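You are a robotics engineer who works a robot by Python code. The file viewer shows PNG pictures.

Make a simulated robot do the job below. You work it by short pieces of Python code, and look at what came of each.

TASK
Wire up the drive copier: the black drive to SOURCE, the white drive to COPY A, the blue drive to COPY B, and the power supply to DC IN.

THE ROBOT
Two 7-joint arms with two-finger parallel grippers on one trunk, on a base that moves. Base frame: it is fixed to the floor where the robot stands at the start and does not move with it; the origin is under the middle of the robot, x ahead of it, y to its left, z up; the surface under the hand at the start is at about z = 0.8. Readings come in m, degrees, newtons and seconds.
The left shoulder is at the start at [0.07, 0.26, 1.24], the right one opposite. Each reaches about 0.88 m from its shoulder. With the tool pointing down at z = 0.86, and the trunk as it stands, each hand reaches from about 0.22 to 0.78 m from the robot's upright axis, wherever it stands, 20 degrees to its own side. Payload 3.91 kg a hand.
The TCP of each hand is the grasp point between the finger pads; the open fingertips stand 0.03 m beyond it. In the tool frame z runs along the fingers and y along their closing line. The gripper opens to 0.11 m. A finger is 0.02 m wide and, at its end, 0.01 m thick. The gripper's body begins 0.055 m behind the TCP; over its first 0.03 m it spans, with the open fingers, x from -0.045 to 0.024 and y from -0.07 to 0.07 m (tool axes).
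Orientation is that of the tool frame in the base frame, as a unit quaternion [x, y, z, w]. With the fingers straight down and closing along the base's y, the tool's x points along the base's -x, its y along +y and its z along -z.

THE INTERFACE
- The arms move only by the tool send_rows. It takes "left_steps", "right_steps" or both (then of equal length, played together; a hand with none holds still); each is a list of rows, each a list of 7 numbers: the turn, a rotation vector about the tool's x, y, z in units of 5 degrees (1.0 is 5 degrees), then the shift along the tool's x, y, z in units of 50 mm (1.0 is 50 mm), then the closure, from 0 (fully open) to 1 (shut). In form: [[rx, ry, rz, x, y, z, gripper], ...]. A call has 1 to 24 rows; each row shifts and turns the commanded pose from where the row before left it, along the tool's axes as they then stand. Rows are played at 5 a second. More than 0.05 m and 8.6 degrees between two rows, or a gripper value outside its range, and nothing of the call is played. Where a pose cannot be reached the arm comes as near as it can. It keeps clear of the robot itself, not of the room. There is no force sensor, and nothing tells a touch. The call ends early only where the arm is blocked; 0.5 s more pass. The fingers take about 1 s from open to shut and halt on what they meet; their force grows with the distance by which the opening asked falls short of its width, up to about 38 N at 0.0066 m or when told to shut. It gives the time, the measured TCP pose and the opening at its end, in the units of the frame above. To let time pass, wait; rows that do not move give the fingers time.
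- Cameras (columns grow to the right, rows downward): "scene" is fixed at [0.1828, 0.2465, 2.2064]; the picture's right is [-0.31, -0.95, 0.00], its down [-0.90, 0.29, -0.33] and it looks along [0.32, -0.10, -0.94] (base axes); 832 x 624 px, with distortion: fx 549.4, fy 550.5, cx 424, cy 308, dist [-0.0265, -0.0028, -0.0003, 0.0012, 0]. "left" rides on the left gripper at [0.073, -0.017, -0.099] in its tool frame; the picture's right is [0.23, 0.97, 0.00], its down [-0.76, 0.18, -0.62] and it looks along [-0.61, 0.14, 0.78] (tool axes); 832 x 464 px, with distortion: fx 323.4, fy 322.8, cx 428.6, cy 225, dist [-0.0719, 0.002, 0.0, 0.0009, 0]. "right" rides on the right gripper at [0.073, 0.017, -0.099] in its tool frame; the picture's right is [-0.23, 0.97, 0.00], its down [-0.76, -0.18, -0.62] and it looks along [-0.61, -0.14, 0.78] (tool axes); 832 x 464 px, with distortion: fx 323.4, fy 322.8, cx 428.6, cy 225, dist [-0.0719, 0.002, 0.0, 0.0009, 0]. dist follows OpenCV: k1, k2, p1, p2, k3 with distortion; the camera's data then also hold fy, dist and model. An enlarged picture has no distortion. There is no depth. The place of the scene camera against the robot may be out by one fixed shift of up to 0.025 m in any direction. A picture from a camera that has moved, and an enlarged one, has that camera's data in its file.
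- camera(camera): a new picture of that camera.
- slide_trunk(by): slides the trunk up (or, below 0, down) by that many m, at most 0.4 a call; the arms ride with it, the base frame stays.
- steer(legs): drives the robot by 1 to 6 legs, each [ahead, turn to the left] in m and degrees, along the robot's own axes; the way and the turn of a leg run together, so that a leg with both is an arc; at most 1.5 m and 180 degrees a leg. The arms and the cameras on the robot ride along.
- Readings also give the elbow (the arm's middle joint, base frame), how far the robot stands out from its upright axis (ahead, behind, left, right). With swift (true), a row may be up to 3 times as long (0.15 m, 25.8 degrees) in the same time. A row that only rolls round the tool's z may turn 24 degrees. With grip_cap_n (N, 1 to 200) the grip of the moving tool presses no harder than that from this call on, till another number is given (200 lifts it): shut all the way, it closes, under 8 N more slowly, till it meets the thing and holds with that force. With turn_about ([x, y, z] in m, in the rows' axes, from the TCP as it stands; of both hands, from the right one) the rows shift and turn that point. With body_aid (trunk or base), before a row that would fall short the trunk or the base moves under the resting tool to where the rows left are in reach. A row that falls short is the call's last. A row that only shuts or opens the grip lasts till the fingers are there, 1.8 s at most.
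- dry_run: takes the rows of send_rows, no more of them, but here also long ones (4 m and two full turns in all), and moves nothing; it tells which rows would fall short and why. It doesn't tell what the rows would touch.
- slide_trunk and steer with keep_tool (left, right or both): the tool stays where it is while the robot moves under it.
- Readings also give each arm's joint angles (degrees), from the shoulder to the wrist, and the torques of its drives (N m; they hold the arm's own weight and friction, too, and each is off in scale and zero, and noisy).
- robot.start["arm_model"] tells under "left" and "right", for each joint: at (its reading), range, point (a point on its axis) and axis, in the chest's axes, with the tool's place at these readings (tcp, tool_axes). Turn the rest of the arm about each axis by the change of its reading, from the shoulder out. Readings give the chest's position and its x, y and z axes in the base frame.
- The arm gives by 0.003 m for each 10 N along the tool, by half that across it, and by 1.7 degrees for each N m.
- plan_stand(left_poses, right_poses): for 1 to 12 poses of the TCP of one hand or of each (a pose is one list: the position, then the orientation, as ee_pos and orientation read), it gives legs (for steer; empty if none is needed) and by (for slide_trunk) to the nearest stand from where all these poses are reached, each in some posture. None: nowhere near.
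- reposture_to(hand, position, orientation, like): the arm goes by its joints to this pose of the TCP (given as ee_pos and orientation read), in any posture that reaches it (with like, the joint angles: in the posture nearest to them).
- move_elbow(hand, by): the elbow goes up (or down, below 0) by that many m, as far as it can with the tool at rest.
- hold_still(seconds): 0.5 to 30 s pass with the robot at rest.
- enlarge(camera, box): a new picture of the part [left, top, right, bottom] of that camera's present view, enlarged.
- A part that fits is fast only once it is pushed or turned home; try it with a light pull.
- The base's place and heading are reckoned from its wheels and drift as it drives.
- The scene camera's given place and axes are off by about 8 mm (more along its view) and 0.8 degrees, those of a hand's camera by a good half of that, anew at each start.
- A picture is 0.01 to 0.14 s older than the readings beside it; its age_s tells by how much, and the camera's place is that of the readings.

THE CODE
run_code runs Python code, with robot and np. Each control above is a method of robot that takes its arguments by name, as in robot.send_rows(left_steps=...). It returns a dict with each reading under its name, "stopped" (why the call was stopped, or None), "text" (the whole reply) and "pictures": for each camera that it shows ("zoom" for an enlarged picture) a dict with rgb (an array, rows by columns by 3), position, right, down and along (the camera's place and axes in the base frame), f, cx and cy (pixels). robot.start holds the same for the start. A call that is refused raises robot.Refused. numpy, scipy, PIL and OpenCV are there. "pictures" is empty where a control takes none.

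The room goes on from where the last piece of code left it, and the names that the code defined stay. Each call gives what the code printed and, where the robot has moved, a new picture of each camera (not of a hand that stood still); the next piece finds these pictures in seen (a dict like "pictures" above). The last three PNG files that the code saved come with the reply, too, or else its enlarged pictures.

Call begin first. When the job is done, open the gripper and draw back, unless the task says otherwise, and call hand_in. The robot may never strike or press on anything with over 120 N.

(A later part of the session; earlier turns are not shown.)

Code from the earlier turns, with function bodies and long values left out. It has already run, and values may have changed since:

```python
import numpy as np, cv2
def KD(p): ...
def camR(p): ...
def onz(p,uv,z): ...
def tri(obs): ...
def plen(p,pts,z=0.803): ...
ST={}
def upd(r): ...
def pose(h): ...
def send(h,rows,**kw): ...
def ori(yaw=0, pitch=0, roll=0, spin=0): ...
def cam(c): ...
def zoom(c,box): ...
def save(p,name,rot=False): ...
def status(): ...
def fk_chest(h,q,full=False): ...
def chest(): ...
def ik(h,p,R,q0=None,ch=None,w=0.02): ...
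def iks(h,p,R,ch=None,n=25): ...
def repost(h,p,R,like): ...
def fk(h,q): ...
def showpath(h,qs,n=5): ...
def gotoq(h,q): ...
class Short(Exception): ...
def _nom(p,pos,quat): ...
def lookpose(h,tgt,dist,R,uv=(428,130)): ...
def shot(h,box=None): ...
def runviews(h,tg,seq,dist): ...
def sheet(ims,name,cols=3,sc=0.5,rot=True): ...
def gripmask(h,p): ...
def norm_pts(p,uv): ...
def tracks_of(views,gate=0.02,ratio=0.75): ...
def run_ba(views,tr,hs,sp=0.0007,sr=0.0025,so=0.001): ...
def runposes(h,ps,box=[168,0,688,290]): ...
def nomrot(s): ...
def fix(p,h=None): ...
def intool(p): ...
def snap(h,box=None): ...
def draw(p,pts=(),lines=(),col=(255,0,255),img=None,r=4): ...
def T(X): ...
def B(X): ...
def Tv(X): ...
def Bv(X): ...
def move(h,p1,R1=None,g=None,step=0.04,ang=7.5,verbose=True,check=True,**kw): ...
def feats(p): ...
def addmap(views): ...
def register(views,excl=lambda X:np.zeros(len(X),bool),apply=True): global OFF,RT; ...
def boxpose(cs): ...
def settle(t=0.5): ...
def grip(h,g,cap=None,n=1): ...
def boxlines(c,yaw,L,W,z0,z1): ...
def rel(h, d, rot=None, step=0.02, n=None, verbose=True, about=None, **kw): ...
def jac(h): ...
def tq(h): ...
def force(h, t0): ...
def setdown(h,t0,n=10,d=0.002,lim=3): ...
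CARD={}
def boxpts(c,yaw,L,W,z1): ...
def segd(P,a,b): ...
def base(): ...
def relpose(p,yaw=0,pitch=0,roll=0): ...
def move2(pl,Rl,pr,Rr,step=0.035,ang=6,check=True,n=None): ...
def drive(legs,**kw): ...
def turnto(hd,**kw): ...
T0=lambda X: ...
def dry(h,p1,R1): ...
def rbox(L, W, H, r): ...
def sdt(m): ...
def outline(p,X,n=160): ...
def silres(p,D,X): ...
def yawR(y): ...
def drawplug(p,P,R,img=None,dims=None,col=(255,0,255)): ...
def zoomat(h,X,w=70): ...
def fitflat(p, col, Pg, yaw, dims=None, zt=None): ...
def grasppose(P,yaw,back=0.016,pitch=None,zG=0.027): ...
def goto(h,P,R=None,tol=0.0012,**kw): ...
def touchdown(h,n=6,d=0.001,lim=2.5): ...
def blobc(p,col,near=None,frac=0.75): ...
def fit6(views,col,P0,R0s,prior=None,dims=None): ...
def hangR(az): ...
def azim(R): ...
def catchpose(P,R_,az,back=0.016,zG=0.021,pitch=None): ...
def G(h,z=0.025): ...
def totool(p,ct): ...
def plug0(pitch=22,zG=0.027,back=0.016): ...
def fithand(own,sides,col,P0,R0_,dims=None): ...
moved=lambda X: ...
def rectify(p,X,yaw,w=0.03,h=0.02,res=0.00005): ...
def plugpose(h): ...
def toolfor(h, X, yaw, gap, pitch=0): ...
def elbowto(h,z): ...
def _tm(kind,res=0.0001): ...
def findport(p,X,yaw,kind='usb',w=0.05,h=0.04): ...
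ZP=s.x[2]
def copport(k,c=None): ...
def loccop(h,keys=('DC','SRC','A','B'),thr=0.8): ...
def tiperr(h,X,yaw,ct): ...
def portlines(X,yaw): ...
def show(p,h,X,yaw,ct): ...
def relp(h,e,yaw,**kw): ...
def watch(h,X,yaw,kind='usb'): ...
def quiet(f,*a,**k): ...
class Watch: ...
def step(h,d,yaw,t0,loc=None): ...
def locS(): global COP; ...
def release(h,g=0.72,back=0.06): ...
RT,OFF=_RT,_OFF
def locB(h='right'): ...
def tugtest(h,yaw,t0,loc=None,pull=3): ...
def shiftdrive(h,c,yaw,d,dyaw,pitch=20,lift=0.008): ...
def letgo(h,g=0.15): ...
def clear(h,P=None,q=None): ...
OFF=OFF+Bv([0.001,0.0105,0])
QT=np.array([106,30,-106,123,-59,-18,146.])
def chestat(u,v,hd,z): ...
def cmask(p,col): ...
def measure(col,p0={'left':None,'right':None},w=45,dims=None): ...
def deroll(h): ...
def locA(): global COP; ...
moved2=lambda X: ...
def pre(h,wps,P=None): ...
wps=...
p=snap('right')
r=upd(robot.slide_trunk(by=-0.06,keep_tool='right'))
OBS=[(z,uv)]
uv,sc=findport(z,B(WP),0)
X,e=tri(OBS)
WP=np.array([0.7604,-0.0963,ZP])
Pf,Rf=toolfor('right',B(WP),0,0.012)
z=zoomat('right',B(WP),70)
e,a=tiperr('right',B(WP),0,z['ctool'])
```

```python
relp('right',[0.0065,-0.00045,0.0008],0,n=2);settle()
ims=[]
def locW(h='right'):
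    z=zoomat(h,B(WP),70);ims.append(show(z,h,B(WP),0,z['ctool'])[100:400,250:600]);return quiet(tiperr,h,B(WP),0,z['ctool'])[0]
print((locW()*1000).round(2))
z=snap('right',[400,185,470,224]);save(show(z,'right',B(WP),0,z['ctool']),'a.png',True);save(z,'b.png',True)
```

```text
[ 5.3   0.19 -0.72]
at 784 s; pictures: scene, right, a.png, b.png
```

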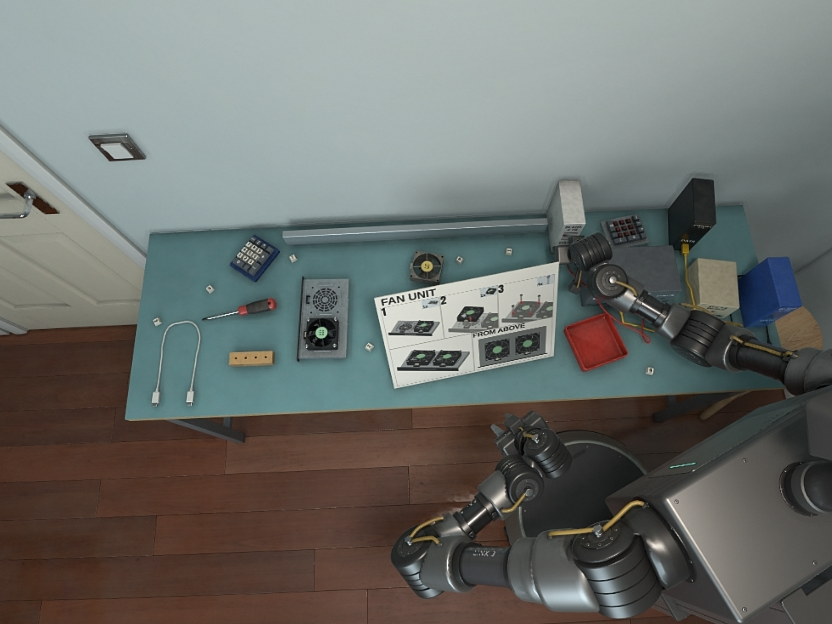

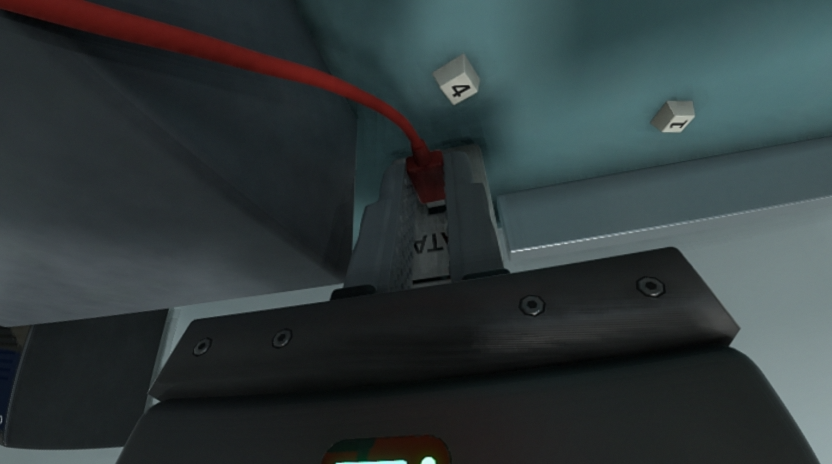

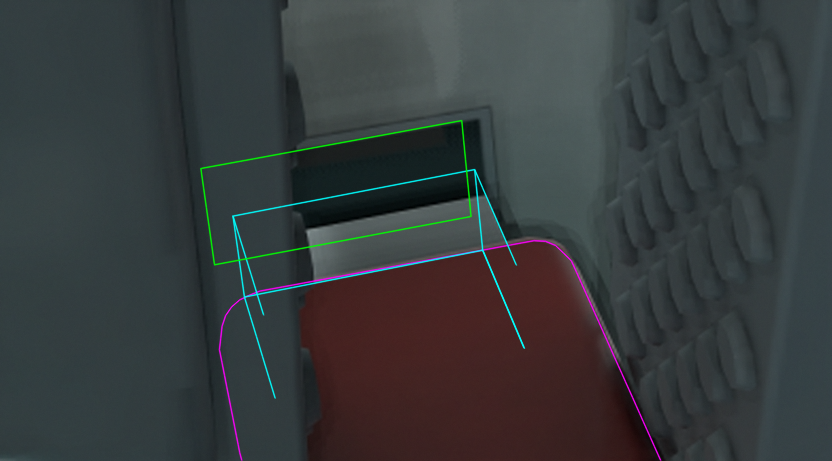

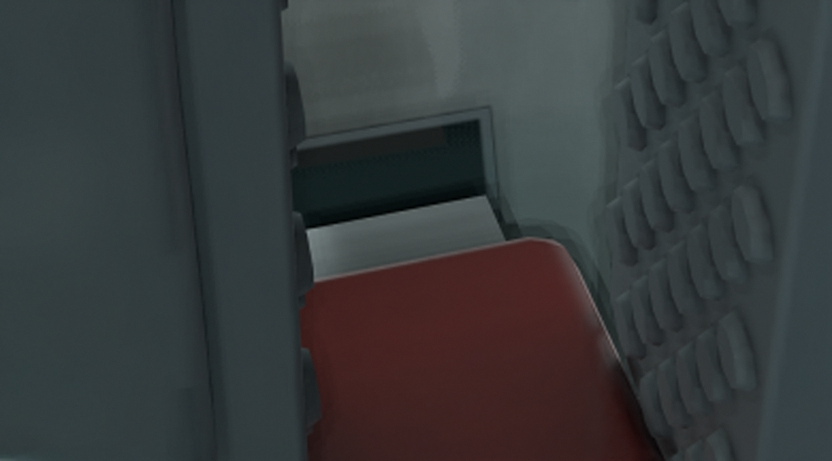

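```python
relp('right',[0.0022,-0.00065,-0.0002],0,n=1);settle();ims=[]
t0=tq('right');print((locW()*1000).round(2))
for i in range(5):
    F,e=step('right',0.0015,0,t0,locW)
    if F[0]>8:break
sheet(ims,'a.png',3,1.0)
```

```text
[ 3.26  0.09 -0.05]
F [-0.4 -0.6  0.7] [ 1.7  -0.32 -1.16]
F [-0.6 -0.4  1.5] [ 0.44 -0.65 -0.12]
F [ 1.9  0.7 -0.1] [-0.77 -0.55 -0.25]
F [ 3.3  1.  -0.3] [-1.07  0.43 -0.93]
F [ 6.2  1.6 -1.3] [-1.74 -0.27 -0.77]
at 790 s; pictures: scene, right, a.png
```

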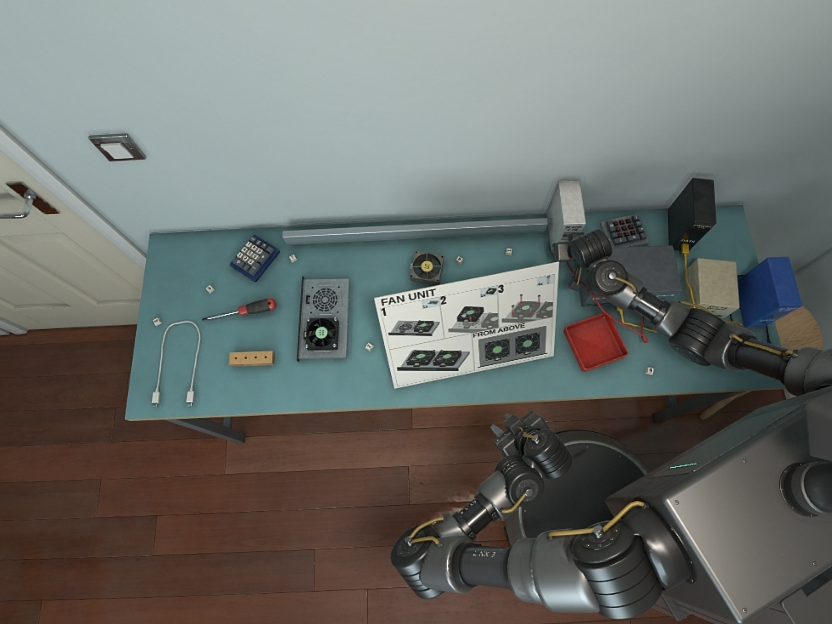

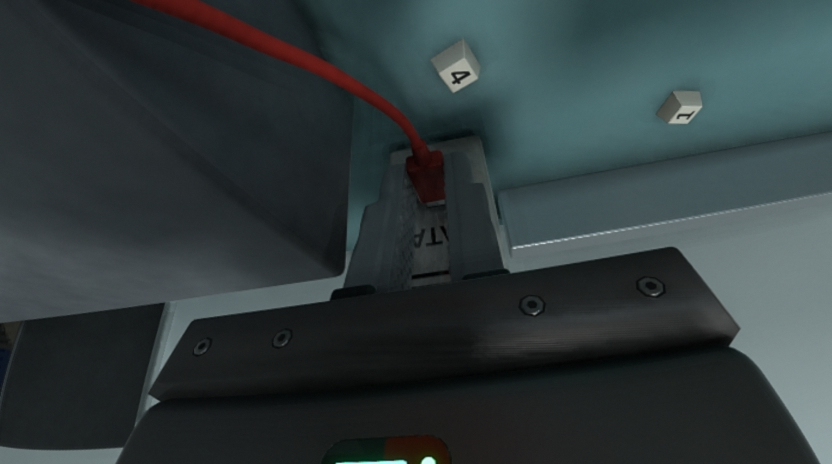

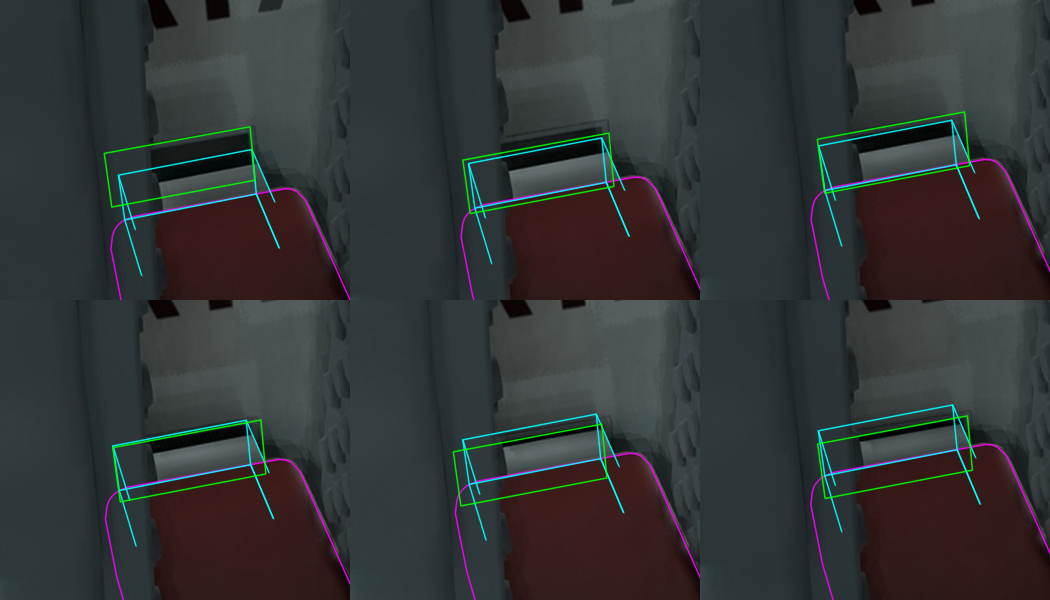

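```python
ims=[]
for i in range(9):
    F,e=step('right',0.0015,0,t0,locW)
    if F[0]>15 or (e[0]<-0.0085 and F[0]>12):break
sheet(ims,'a.png',3,1.0)
```

```text
F [6.2 0.8 0.1] [-3.31 -1.66 -0.88]
F [ 8.7  1.2 -0.4] [-4.32 -1.35  0.92]
F [10.3  1.4  0. ] [-4.43 -0.68 -1.26]
F [8.4 0.8 1.3] [-8.11  0.71  0.2 ]
F [9.3 0.1 0.8] [-9.25 -0.52 -0.43]
F [13.6  2.2 -0.8] [-9.08 -0.52  0.21]
at 796 s; pictures: scene, right, a.png
```

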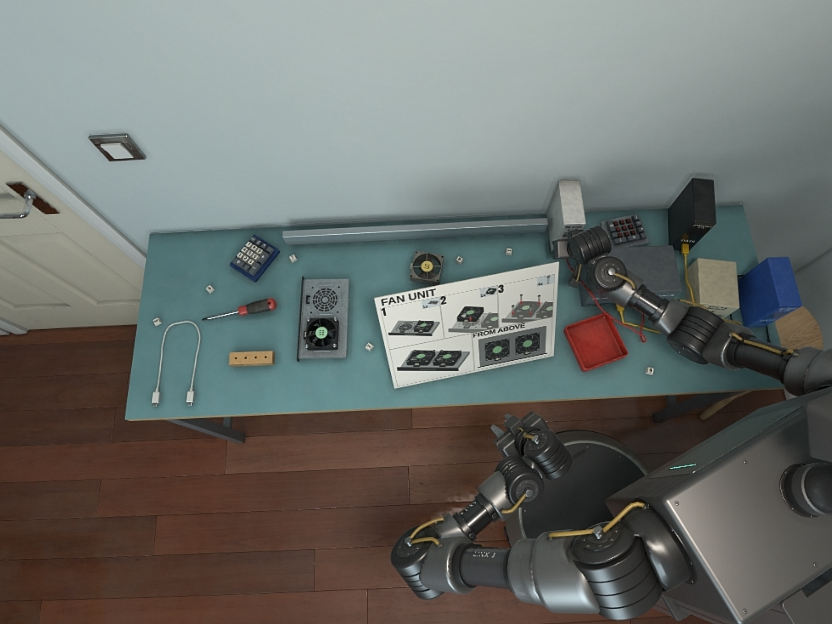

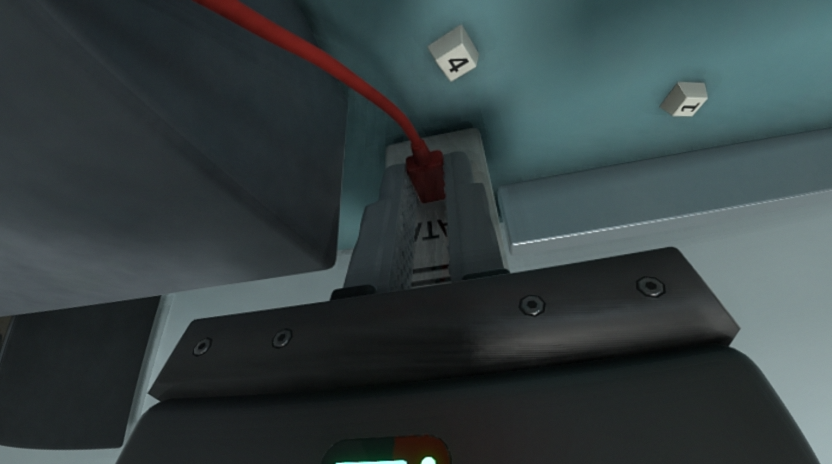

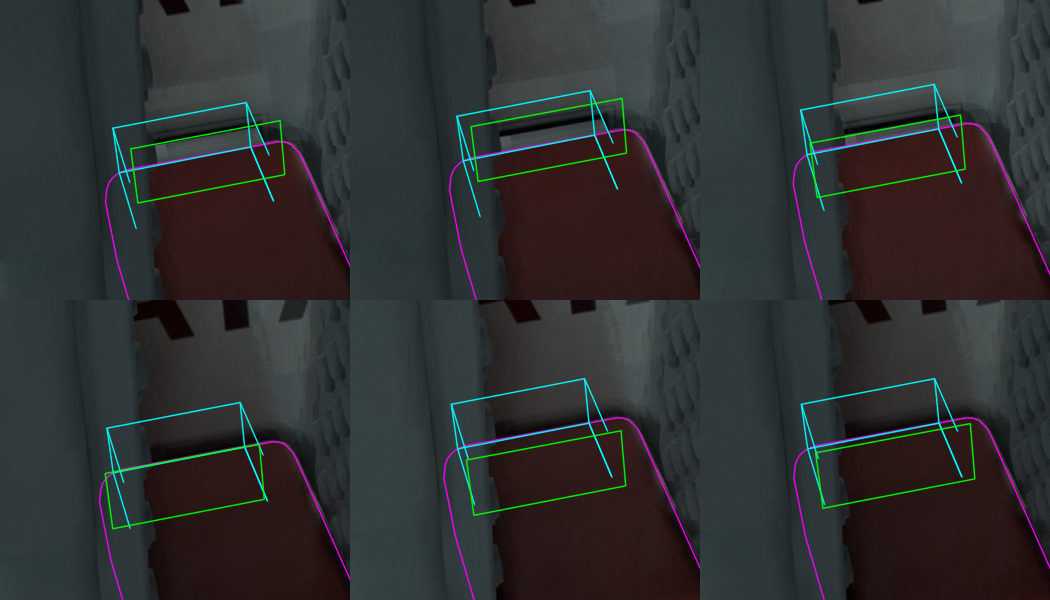

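```python
ims=[];tugtest('right',0,t0,locW)
F,e=step('right',0.003,0,t0,locW)
F,e=step('right',-0.002,0,t0,locW)
grip('right',0.77);settle()
rel('right',[-0.012,0,0.05],step=0.01);rel('right',[-0.005,-0.015,0.05],step=0.01);settle();print(clear('right'))
save(zoomat('right',B(WP)-Bv([0.012,0,0]),70),'a.png',True)
```

```text
F [ 5.   0.3 -0.8] [-8.67 -0.34 -0.1 ]
F [-0.5 -3.6  0.7] [-10.01  -0.19  -0.09]
F [-2.8 -3.9  0.5] [-8.31  0.2  -0.88]
F [-6.2 -4.3  1.3] [-9.17  0.22 -0.2 ]
F [-2.3 -2.6 -0.3] [-9.14  0.23 -0.25]
F [ 1.1 -1.5 -1.5] [-9.92 -0.45 -0.4 ]
F [ 6.9 -0.6  0.2] [-9.15  1.4   0.15]
F [ 5.3 -0.2 -0.2] [-9.14  1.33  0.14]
right width 0.0258 None
right at T [ 0.7213 -0.0971  0.9231] moved mm [-10.2  -0.4  50.5] w 0.0258
right at T [ 0.7159 -0.1112  0.9736] moved mm [ -5.4 -14.1  50.5] w 0.0258
{'upper': 280, 'fore': 94, 'wrist': 69, 'body': 39, 'cam': 48, 'fing': 109}
at 808 s; pictures: scene, right, a.png
```

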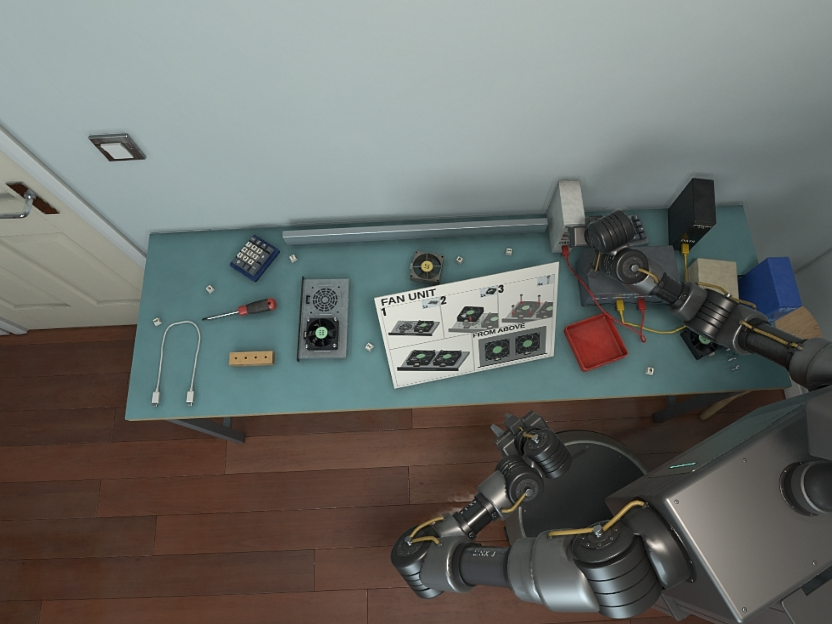

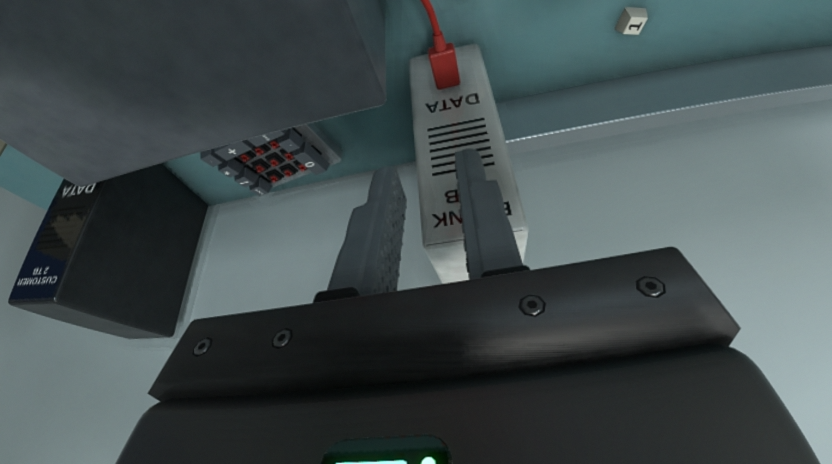

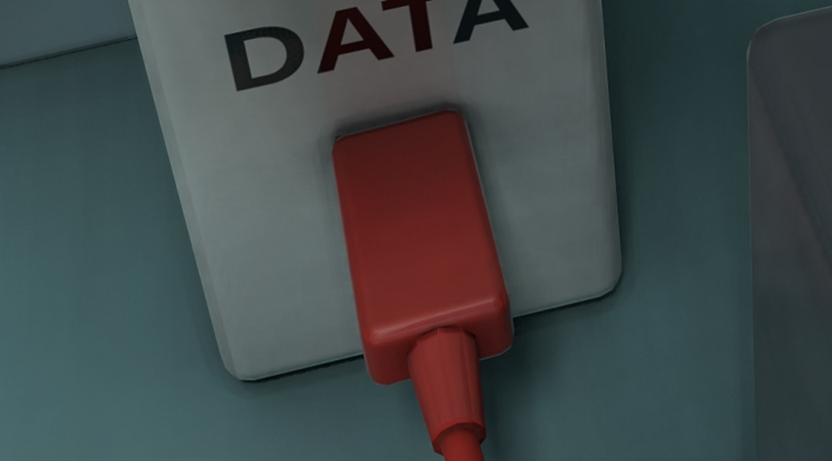

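```python
move('right',B([0.68,-0.17,1.0]),ori(0,30),step=0.02);print(clear('right'))
r=upd(robot.slide_trunk(by=0.085))
turnto(-5)
status()
print(dry('right',B([0.50,-0.40,1.02]),ori(0,25)))
```

```text
right at T [ 0.6804 -0.1701  1.0007] err mm [ 0.4 -0.1  0.7] deg [ 0.   0.4 -0. ] w 0.0258 q [  35   19  -48  105   35 -108   34]
{'upper': 361, 'fore': 171, 'wrist': 121, 'body': 82, 'cam': 113, 'fing': 133}
base [ 0.066 -0.228 -5.699] None
left [ 0.4238 -0.0358  0.9989] 0.0307 [22.2, 45.7, -77.6, 137.8, 6.5, -96.8, 83.7] elbow [0.2962 0.2648 1.1569]
right [ 0.6247 -0.4858  1.086 ] 0.0258 [35.9, 19.1, -48.8, 104.8, 36.3, -108.6, 33.3] elbow [ 0.3307 -0.6134  1.1348]
[0.0259, -0.2406, -18.5] [0.0263, -0.237, 1.4172] [-0.928, 0.012] [0.611, 0.284, 0.581, 0.437]
every row is in reach
at 813 s; pictures: scene, right, left
```

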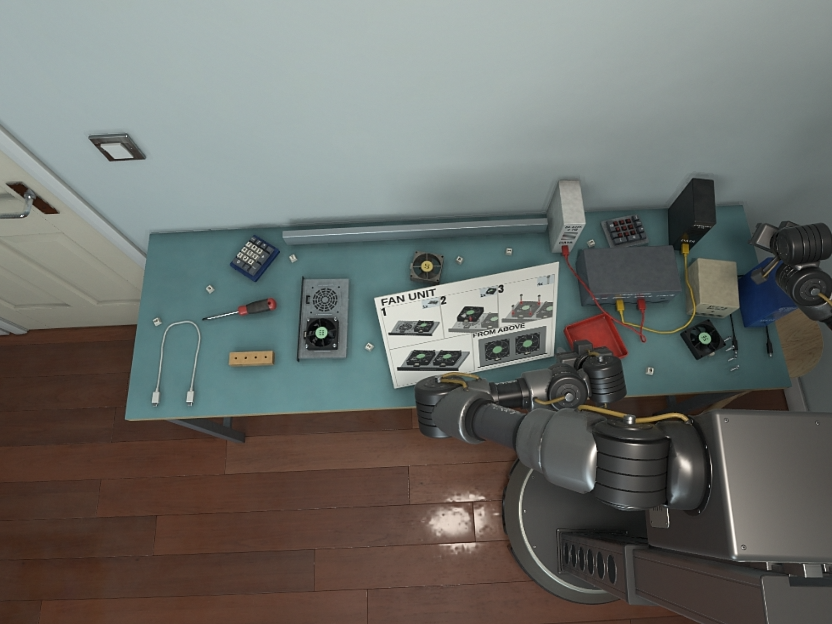

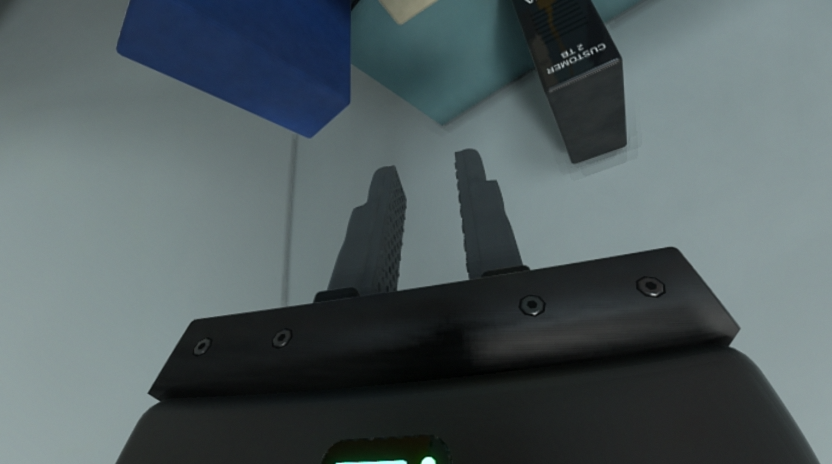

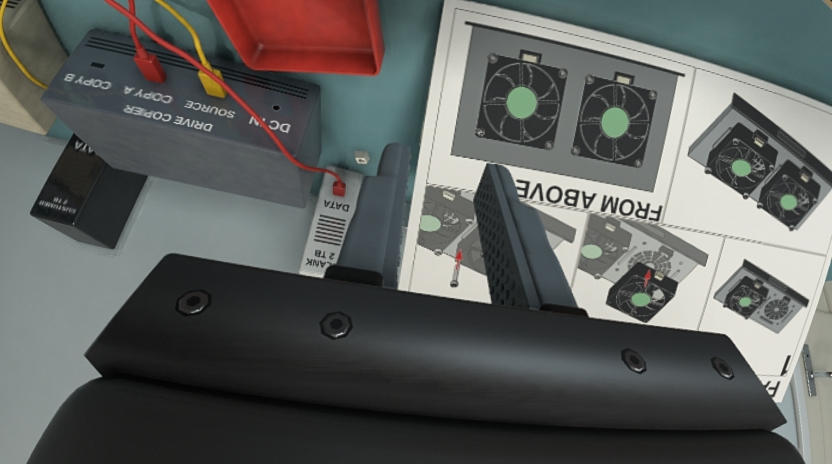

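```python
grip('right',0.3)
move('right',B([0.50,-0.50,1.06]),ori(0,30),step=0.03)
for P,R_ in(([0.46,-0.53,1.0],ori(0,15)),([0.48,-0.53,1.0],ori(0,10)),([0.44,-0.53,0.98],ori(0,20))):print(dry('right',B(P),R_)[:150])
status()
```

```text
right width 0.0768 None
right at T [ 0.4997 -0.5005  1.0616] err mm [-0.3 -0.5  1.6] deg [ 0.3  0.1 -0.1] w 0.0768 q [  18   30  -50  130   60 -103   -8]
right hand would fall short: row 1, 2 (row 1: the arm would meet the robot's body; short by 0.04 m and 7.0 degrees; another posture of the arm reaches
right hand would fall short: row 1, 2, 3 (row 1: the arm would meet the robot's body; short by 0.024 m and 7.0 degrees; another posture of the arm rea
every row is in reach
left [ 0.4233 -0.0359  1.0004] 0.0307 [22.2, 45.7, -77.6, 137.8, 6.6, -96.9, 83.6] elbow [0.2962 0.2648 1.1569]
right [ 0.4997 -0.5005  1.0616] 0.0768 [18.3, 30.3, -49.6, 129.9, 60.0, -103.1, -8.0] elbow [ 0.2195 -0.6704  1.1027]
[0.0259, -0.2406, -18.5] [0.0273, -0.2378, 1.4176] [-0.928, 0.012] [0.486, 0.284, 0.582, 0.509]
at 817 s; pictures: scene, right
```

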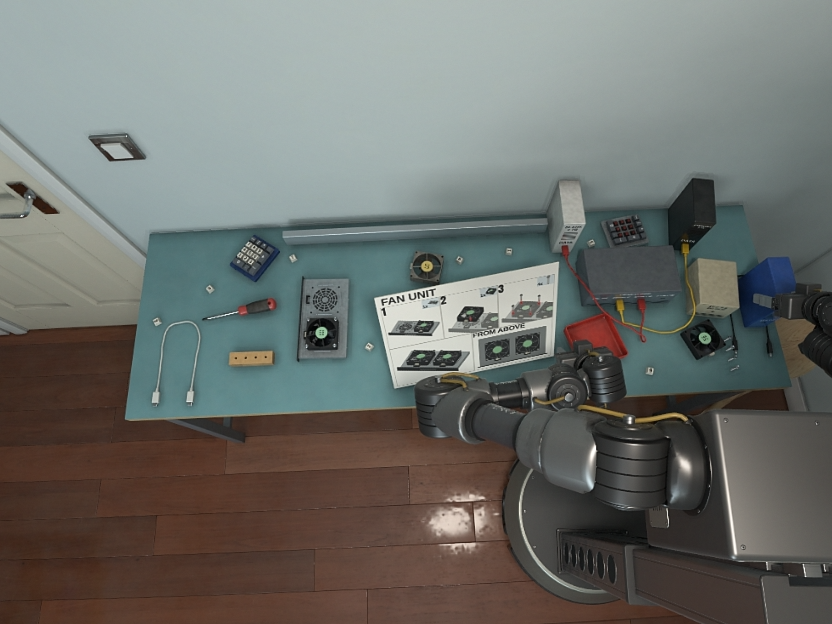

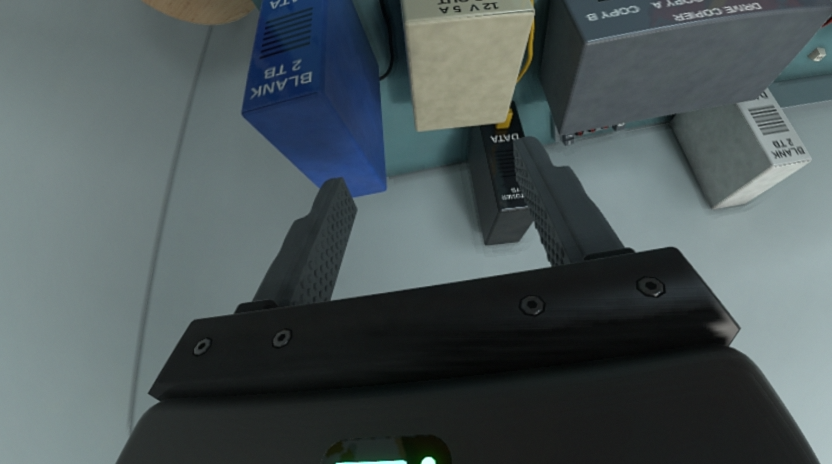

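```python
drive([[-0.06,0]])
move('right',B([0.50,-0.50,1.10]),ori(0,42),step=0.03)
for h in('right','left'):
    q0=np.array(ST[h+'_joint angles']);showpath(h,[q0,QT],6)
    if h=='left':
        for t in np.linspace(0,1,7):print(clear(h,q=q0*(1-t)+QT*t))
```

```text
base [ 0.011 -0.219 -5.699] None
right at T [ 0.4975 -0.4999  1.0994] err mm [-2.5  0.1 -0.6] deg [0.  0.1 0. ] w 0.0768 q [ 20  24 -42 127  65 -95 -21]
[ 34.  25. -53. 126.  44. -82.   7.] tcp [ 0.5676 -0.4362  1.2105] z [ 0.88    0.027  -0.4506] elb [ 0.2515 -0.642   1.138 ]
[ 49.  26. -64. 125.  23. -69.  35.] tcp [ 0.5844 -0.3434  1.2983] z [ 0.9412  0.2516 -0.1668] elb [ 0.3096 -0.6508  1.1969]
[ 63.  27. -74. 125.   3. -56.  63.] tcp [ 0.5596 -0.2577  1.3276] z [ 0.8222  0.5454 -0.0834] elb [ 0.3516 -0.6589  1.2674]
[ 77.  28. -85. 124. -18. -44.  90.] tcp [ 0.5264 -0.223   1.2955] z [ 0.6341  0.7158 -0.2664] elb [ 0.3753 -0.6661  1.3453]
[ 92.  29. -95. 124. -38. -31. 118.] tcp [ 0.5113 -0.2674  1.2397] z [ 0.4975  0.6192 -0.598 ] elb [ 0.3799 -0.6723  1.426 ]
[ 106.   30. -106.  123.  -59.  -18.  146.] tcp [ 0.5113 -0.3859  1.2153] z [ 0.4271  0.2507 -0.8628] elb [ 0.3652 -0.6776  1.505 ]
[ 36.  43. -82. 135.  -4. -84.  94.] tcp [ 0.4249 -0.0984  1.0414] z [ 0.6301 -0.2064 -0.7378] elb [0.301 0.252 1.18 ]
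[ 50.  40. -87. 133. -15. -71. 104.] tcp [ 0.461  -0.1566  1.0847] z [ 0.6373 -0.4267 -0.6287] elb [0.358  0.2326 1.2216]
[ 64.  38. -92. 130. -26. -57. 115.] tcp [ 0.4797 -0.1948  1.1203] z [ 0.5533 -0.5703 -0.5949] elb [0.4044 0.2139 1.2782]
[ 78.  35. -97. 128. -37. -44. 125.] tcp [ 0.4935 -0.2066  1.1477] z [ 0.4479 -0.6046 -0.6493] elb [0.4364 0.1963 1.347 ]
[  92.   33. -101.  125.  -48.  -31.  136.] tcp [ 0.5115 -0.1902  1.1751] z [ 0.3805 -0.5193 -0.7584] elb [0.4509 0.1802 1.4239]
[ 106.   30. -106.  123.  -59.  -18.  146.] tcp [ 0.534  -0.1488  1.2151] z [ 0.3716 -0.3292 -0.8624] elb [0.446  0.1658 1.5043]
{'upper': 269, 'fore': 284, 'wrist': 256, 'body': 203, 'cam': 289, 'fing': 151}
{'upper': 231, 'fore': 246, 'wrist': 236, 'body': 170, 'cam': 260, 'fing': 126}
{'upper': 207, 'fore': 222, 'wrist': 229, 'body': 157, 'cam': 249, 'fing': 160}
{'upper': 215, 'fore': 230, 'wrist': 227, 'body': 168, 'cam': 245, 'fing': 198}
{'upper': 257, 'fore': 270, 'wrist': 228, 'body': 170, 'cam': 240, 'fing': 210}
{'upper': 322, 'fore': 316, 'wrist': 239, 'body': 173, 'cam': 236, 'fing': 198}
{'upper': 401, 'fore': 376, 'wrist': 265, 'body': 199, 'cam': 252, 'fing': 175}
at 820 s; pictures: scene, right, left
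```

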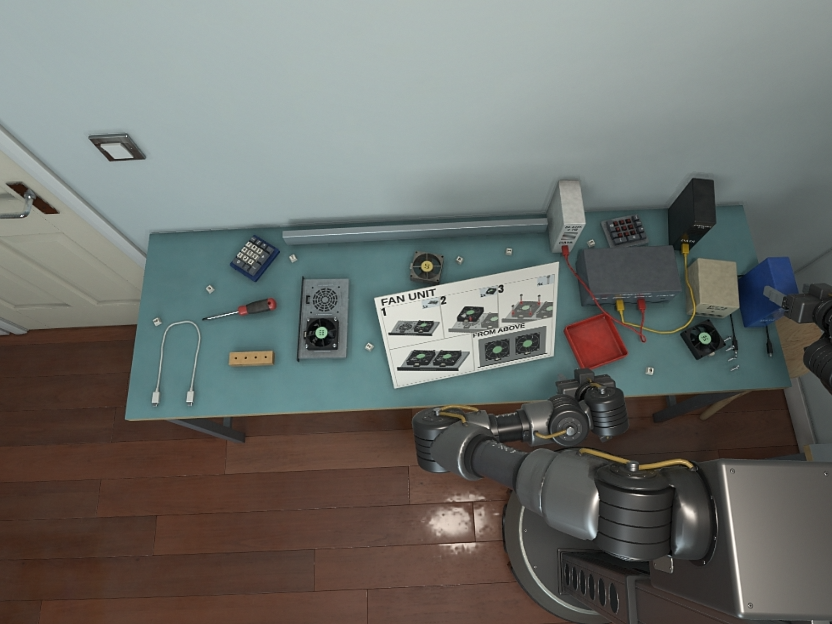

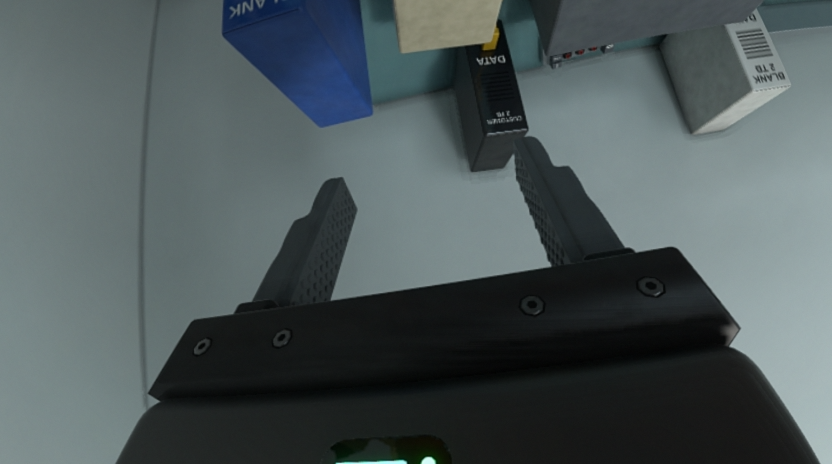

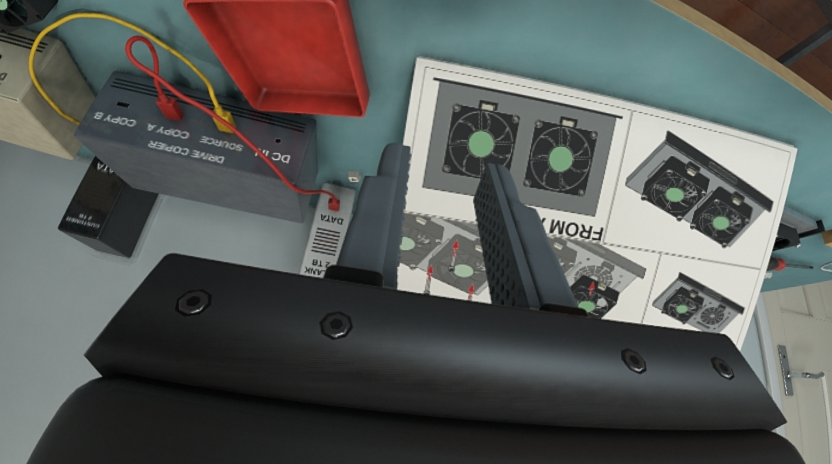

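```python
for h in('right','left'):
    P,R_,_=fk(h,QT);repost(h,P,R_,QT);print(ST[h+'_joint angles'])
move('right',B([0.47,-0.52,1.06]),ori(25,-5),step=0.03);settle()
V1=snap('right');save(V1,'a.png',True)
pL=snap('left');x=register([V1,pL],moved2,apply=False)
```

```text
None
[105.7, 30.2, -105.2, 123.1, -59.7, -17.7, 145.9]
None
[105.3, 30.6, -105.0, 123.0, -59.5, -18.0, 145.4]
right at T [ 0.4702 -0.5183  1.0605] err mm [0.2 1.7 0.5] deg [ 0.1 -0.3 -0.3] w 0.0768 q [  94   30 -119  101  -66    1  130]
register: matches 68 inliers 16 shift mm [-1.  -3.8] deg -0.38 span [0.12 0.52 0.15]
at 830 s; pictures: scene, right, left, a.png
```

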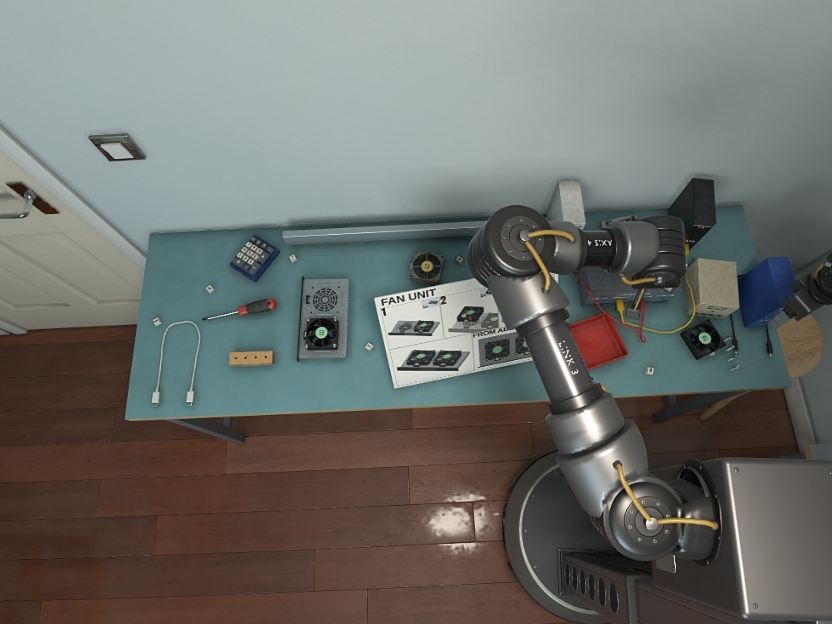

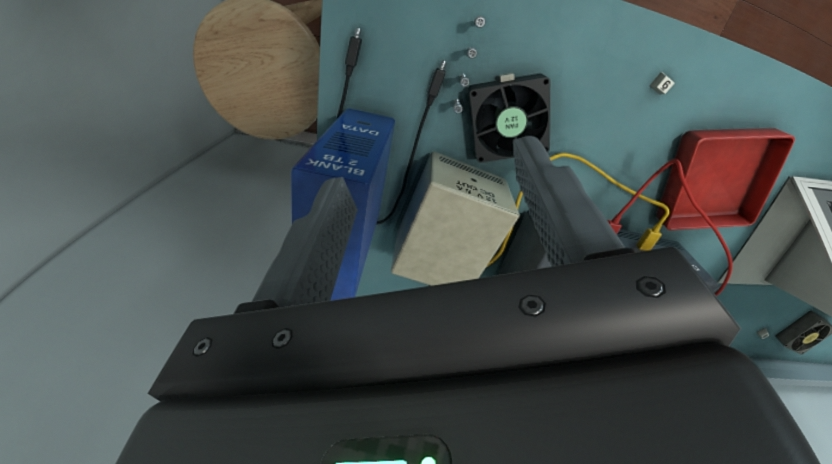

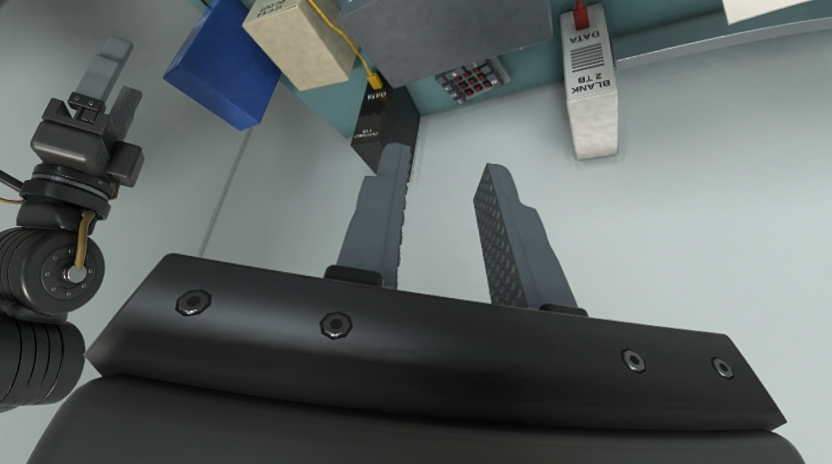

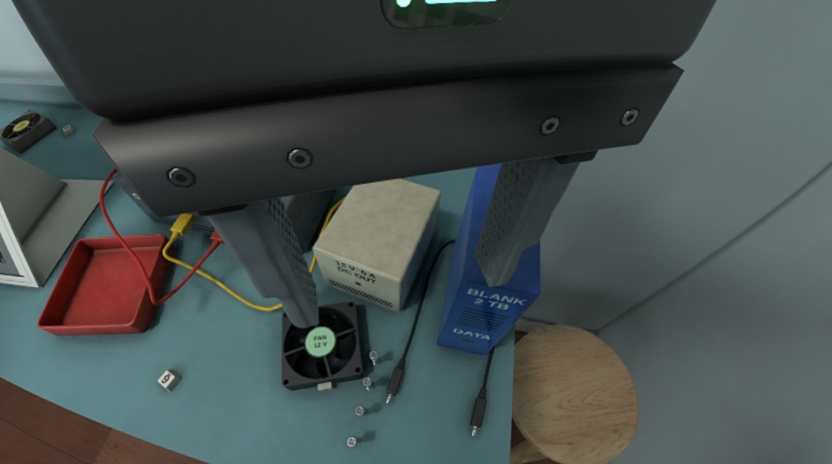

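```python
Z1=snap('right',[330,0,530,111]);save(Z1,'a.png')
move('right',B([0.60,-0.56,1.10]),ori(25,-22),step=0.03);settle()
V2=snap('right');save(V2,'b.png')
move('right',B([0.43,-0.56,0.97]),ori(20,5),step=0.03);settle()
V3=snap('right');save(V3,'c.png')
```

```text
Traceback (most recent call last):
  File "code172", line 2, in <module>
    move('right',B([0.60,-0.56,1.10]),ori(25,-22),step=0.03);settle()
    ~~~~^^^^^^^^^^^^^^^^^^^^^^^^^^^^^^^^^^^^^^^^^^^^^^^^^^^^
Short: right hand would fall short: row 4 (row 4: joint 3 at its end (1 is at the shoulder); short by 0.011 m and 1.0 degrees; another posture of the arm reaches the last pose; with body_aid the robot looks for a place from which the rows are in reach)
at 830 s; pictures: scene, a.png
```

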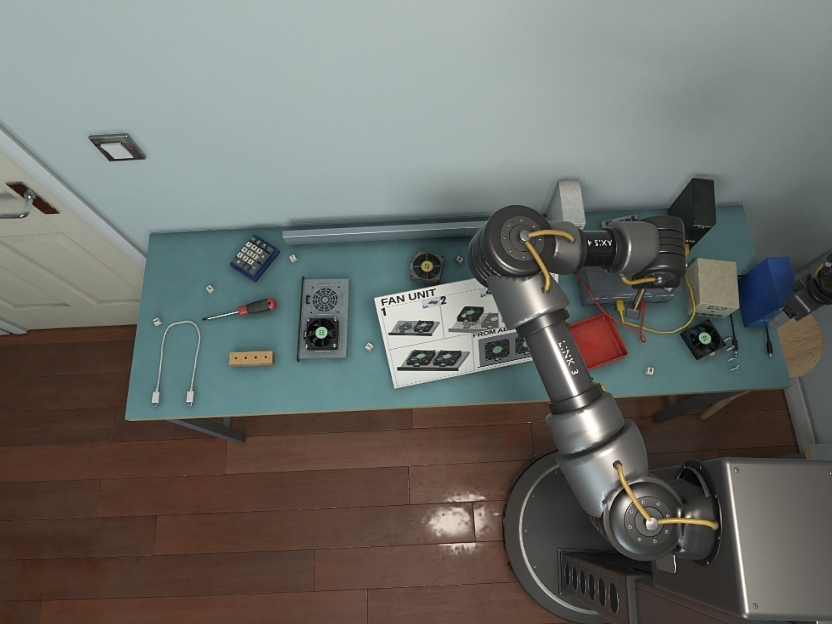

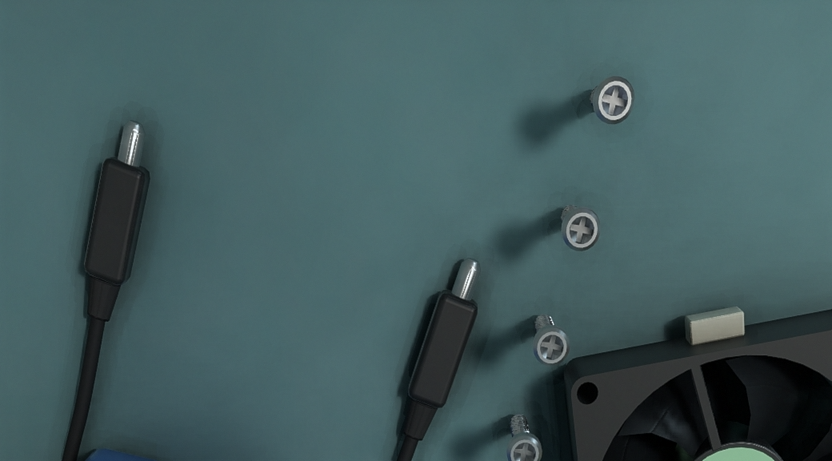

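```python
move('right',B([0.56,-0.56,1.10]),ori(25,-15),step=0.03);settle()
V2=snap('right');save(V2,'b.png')
move('right',B([0.44,-0.56,0.97]),ori(20,5),step=0.03);settle()
V3=snap('right');save(V3,'c.png')
```

```text
right at T [ 0.5595 -0.5622  1.0995] err mm [-0.5 -2.2 -0.5] deg [0.2 0.2 0. ] w 0.0768 q [  96   17 -126   64  -77   24  104]
right at T [ 0.4391 -0.5595  0.9692] err mm [-0.9  0.5 -0.8] deg [-0.2 -0.1 -0.2] w 0.0768 q [  83   41 -122  105  -52  -17  125]
at 834 s; pictures: scene, right, b.png, c.png
```

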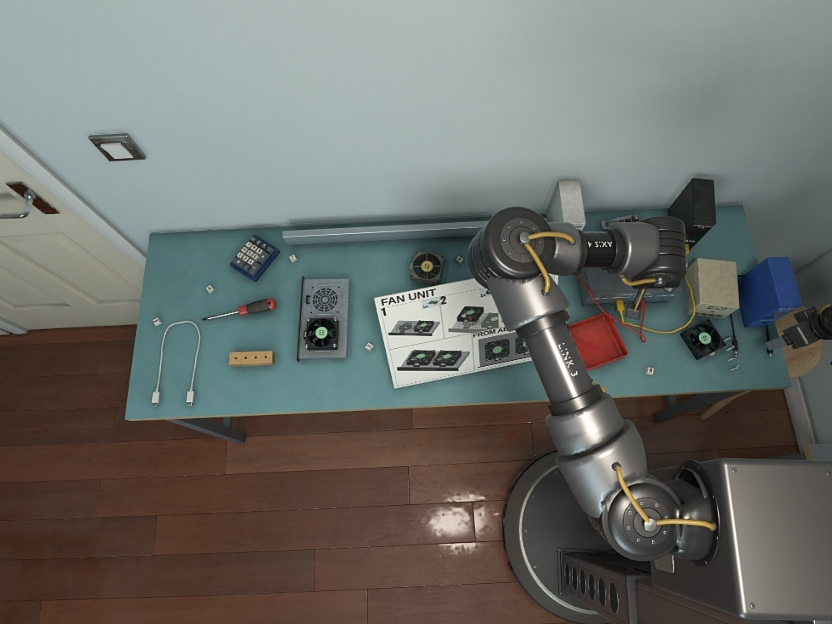

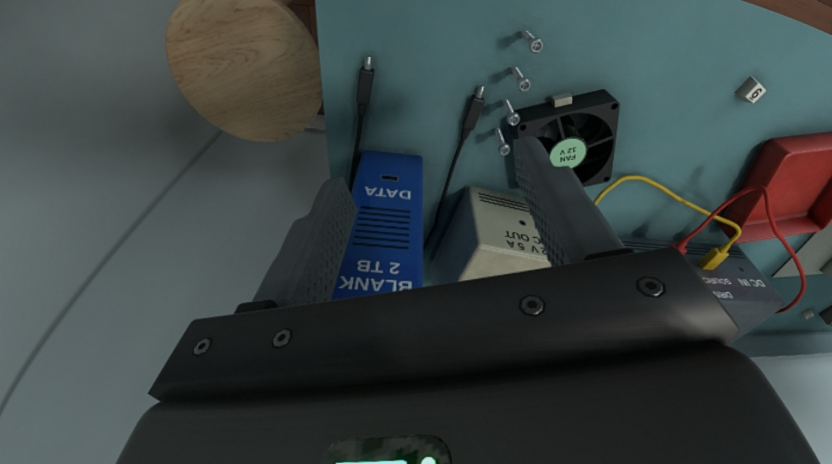

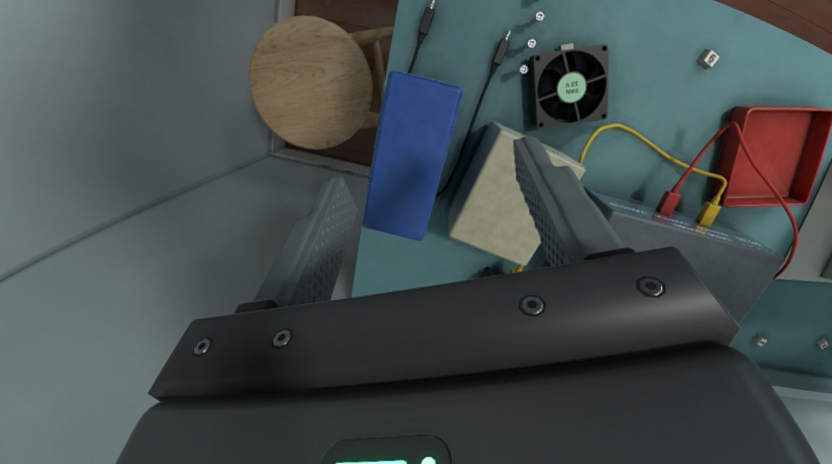

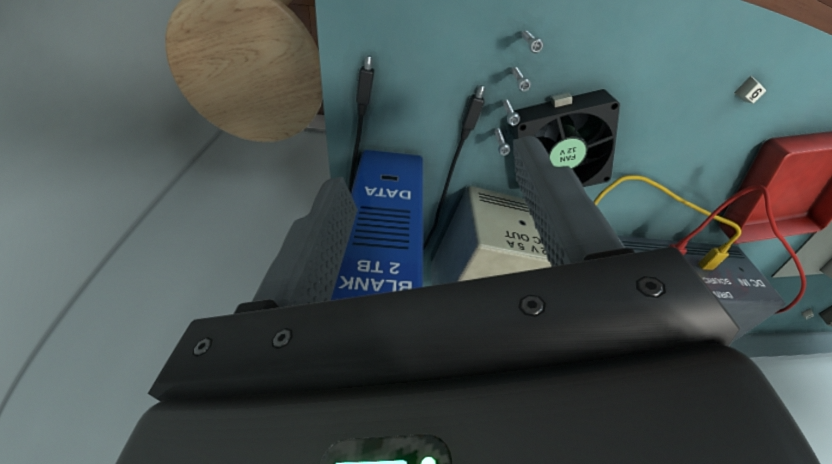

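```python
SCR=[]
for a,b,c in(((480,22),None,(535,45)),((472,53),(540,16),(524,84)),((464,82),(531,43),(513,119)),((457,108),(524,69),(503,149))):
    X,e=tri([(V1,a),(V3,c)]+([(V2,b)] if b else []));SCR.append(T(X));print('screw',T(X),np.round(e,4))
for uv in((524,33),(516,69),(507,102),(497,131)):print('foot',T(onz(V3,uv,0.801)))
def ortho(p,z,ur=(0.33,0.80),vr=(-0.68,-0.10),res=0.0006):
    us=np.arange(ur[1],ur[0],-res);vs=np.arange(vr[1],vr[0],-res);Vv,U=np.meshgrid(vs,us)
    Q=(np.c_[U.ravel(),Vv.ravel(),np.full(U.size,z)])@RT.T+OFF
    K,d=KD(p);Y=(Q-p['position'])@camR(p);n=Y[:,:2]/np.maximum(Y[:,2:],1e-3);r2=np.minimum((n**2).sum(1,keepdims=True),4);n=n*(1+d[0]*r2+d[1]*r2**2)
    u=(n*[K[0,0],K[1,1]]+[K[0,2],K[1,2]]).reshape(*U.shape,2).astype(np.float32);im=cv2.remap(p['rgb'],u[...,0],u[...,1],cv2.INTER_LINEAR)
    for a in np.arange(0.2,1.0,0.05):
        y=int((ur[1]-a)/res);cv2.line(im,(0,y),(12,y),(255,255,0),1);cv2.putText(im,'%.2f'%a,(14,y+4),0,0.4,(255,255,0),1)
        for b in np.arange(-0.7,1.2,0.05):cv2.circle(im,(int((vr[1]-b)/res),y),1,(255,255,0),-1)
    for b in np.arange(-0.7,1.2,0.05):cv2.putText(im,'%.2f'%b,(int((vr[1]-b)/res)-18,12),0,0.4,(255,255,0),1)
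    return im
save(ortho(V2,0.803),'a.png');save(ortho(V3,0.803),'b.png')
cs={k:T(onz(V2,uv,0.963)) for k,uv in dict(FR=(388,71),FL=(463,87),BR=(362,226),BL=(424,241)).items()};print(cs,boxpose(cs))
z=zoomat('right',B([0.5165,-0.5777,ZP]),60);uv,sc=findport(z,B([0.5165,-0.5777,ZP]),0);print(sc,T(onz(z,uv,ZP)))
print('PSU port',T(onz(V3,(522,222),ZP)),tri([(V3,(522,222)),(V1,(473,180))]))
```

```text
screw [ 0.405  -0.4908  0.8308] [0.0012 0.0012]
screw [ 0.4305 -0.4917  0.8343] [0.0009 0.001  0.0003]
screw [ 0.4569 -0.4927  0.8349] [0.001  0.0007 0.0004]
screw [ 0.4827 -0.493   0.8347] [0.0007 0.0012 0.0005]
foot [ 0.405  -0.4922  0.801 ]
foot [ 0.4309 -0.491   0.801 ]
foot [ 0.4578 -0.491   0.801 ]
foot [ 0.4846 -0.4928  0.801 ]
{'FR': array([ 0.5147, -0.6112,  0.963 ]), 'FL': array([ 0.5141, -0.5556,  0.963 ]), 'BR': array([ 0.6422, -0.6138,  0.963 ]), 'BL': array([ 0.6435, -0.5578,  0.963 ])} (array([ 0.5786, -0.5846,  0.963 ]), np.float64(-1.0637967347393849), np.float64(0.1284850808950032), np.float64(0.05579243672583778))
0.9249275326728821 [ 0.5131 -0.5827  0.8454]
PSU port [ 0.5501 -0.4598  0.8454] (array([ 0.4509, -0.5719,  0.8406]), [0.0004597223889058913, 0.00045972238890600243])
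at 834 s; pictures: a.png, b.png
```

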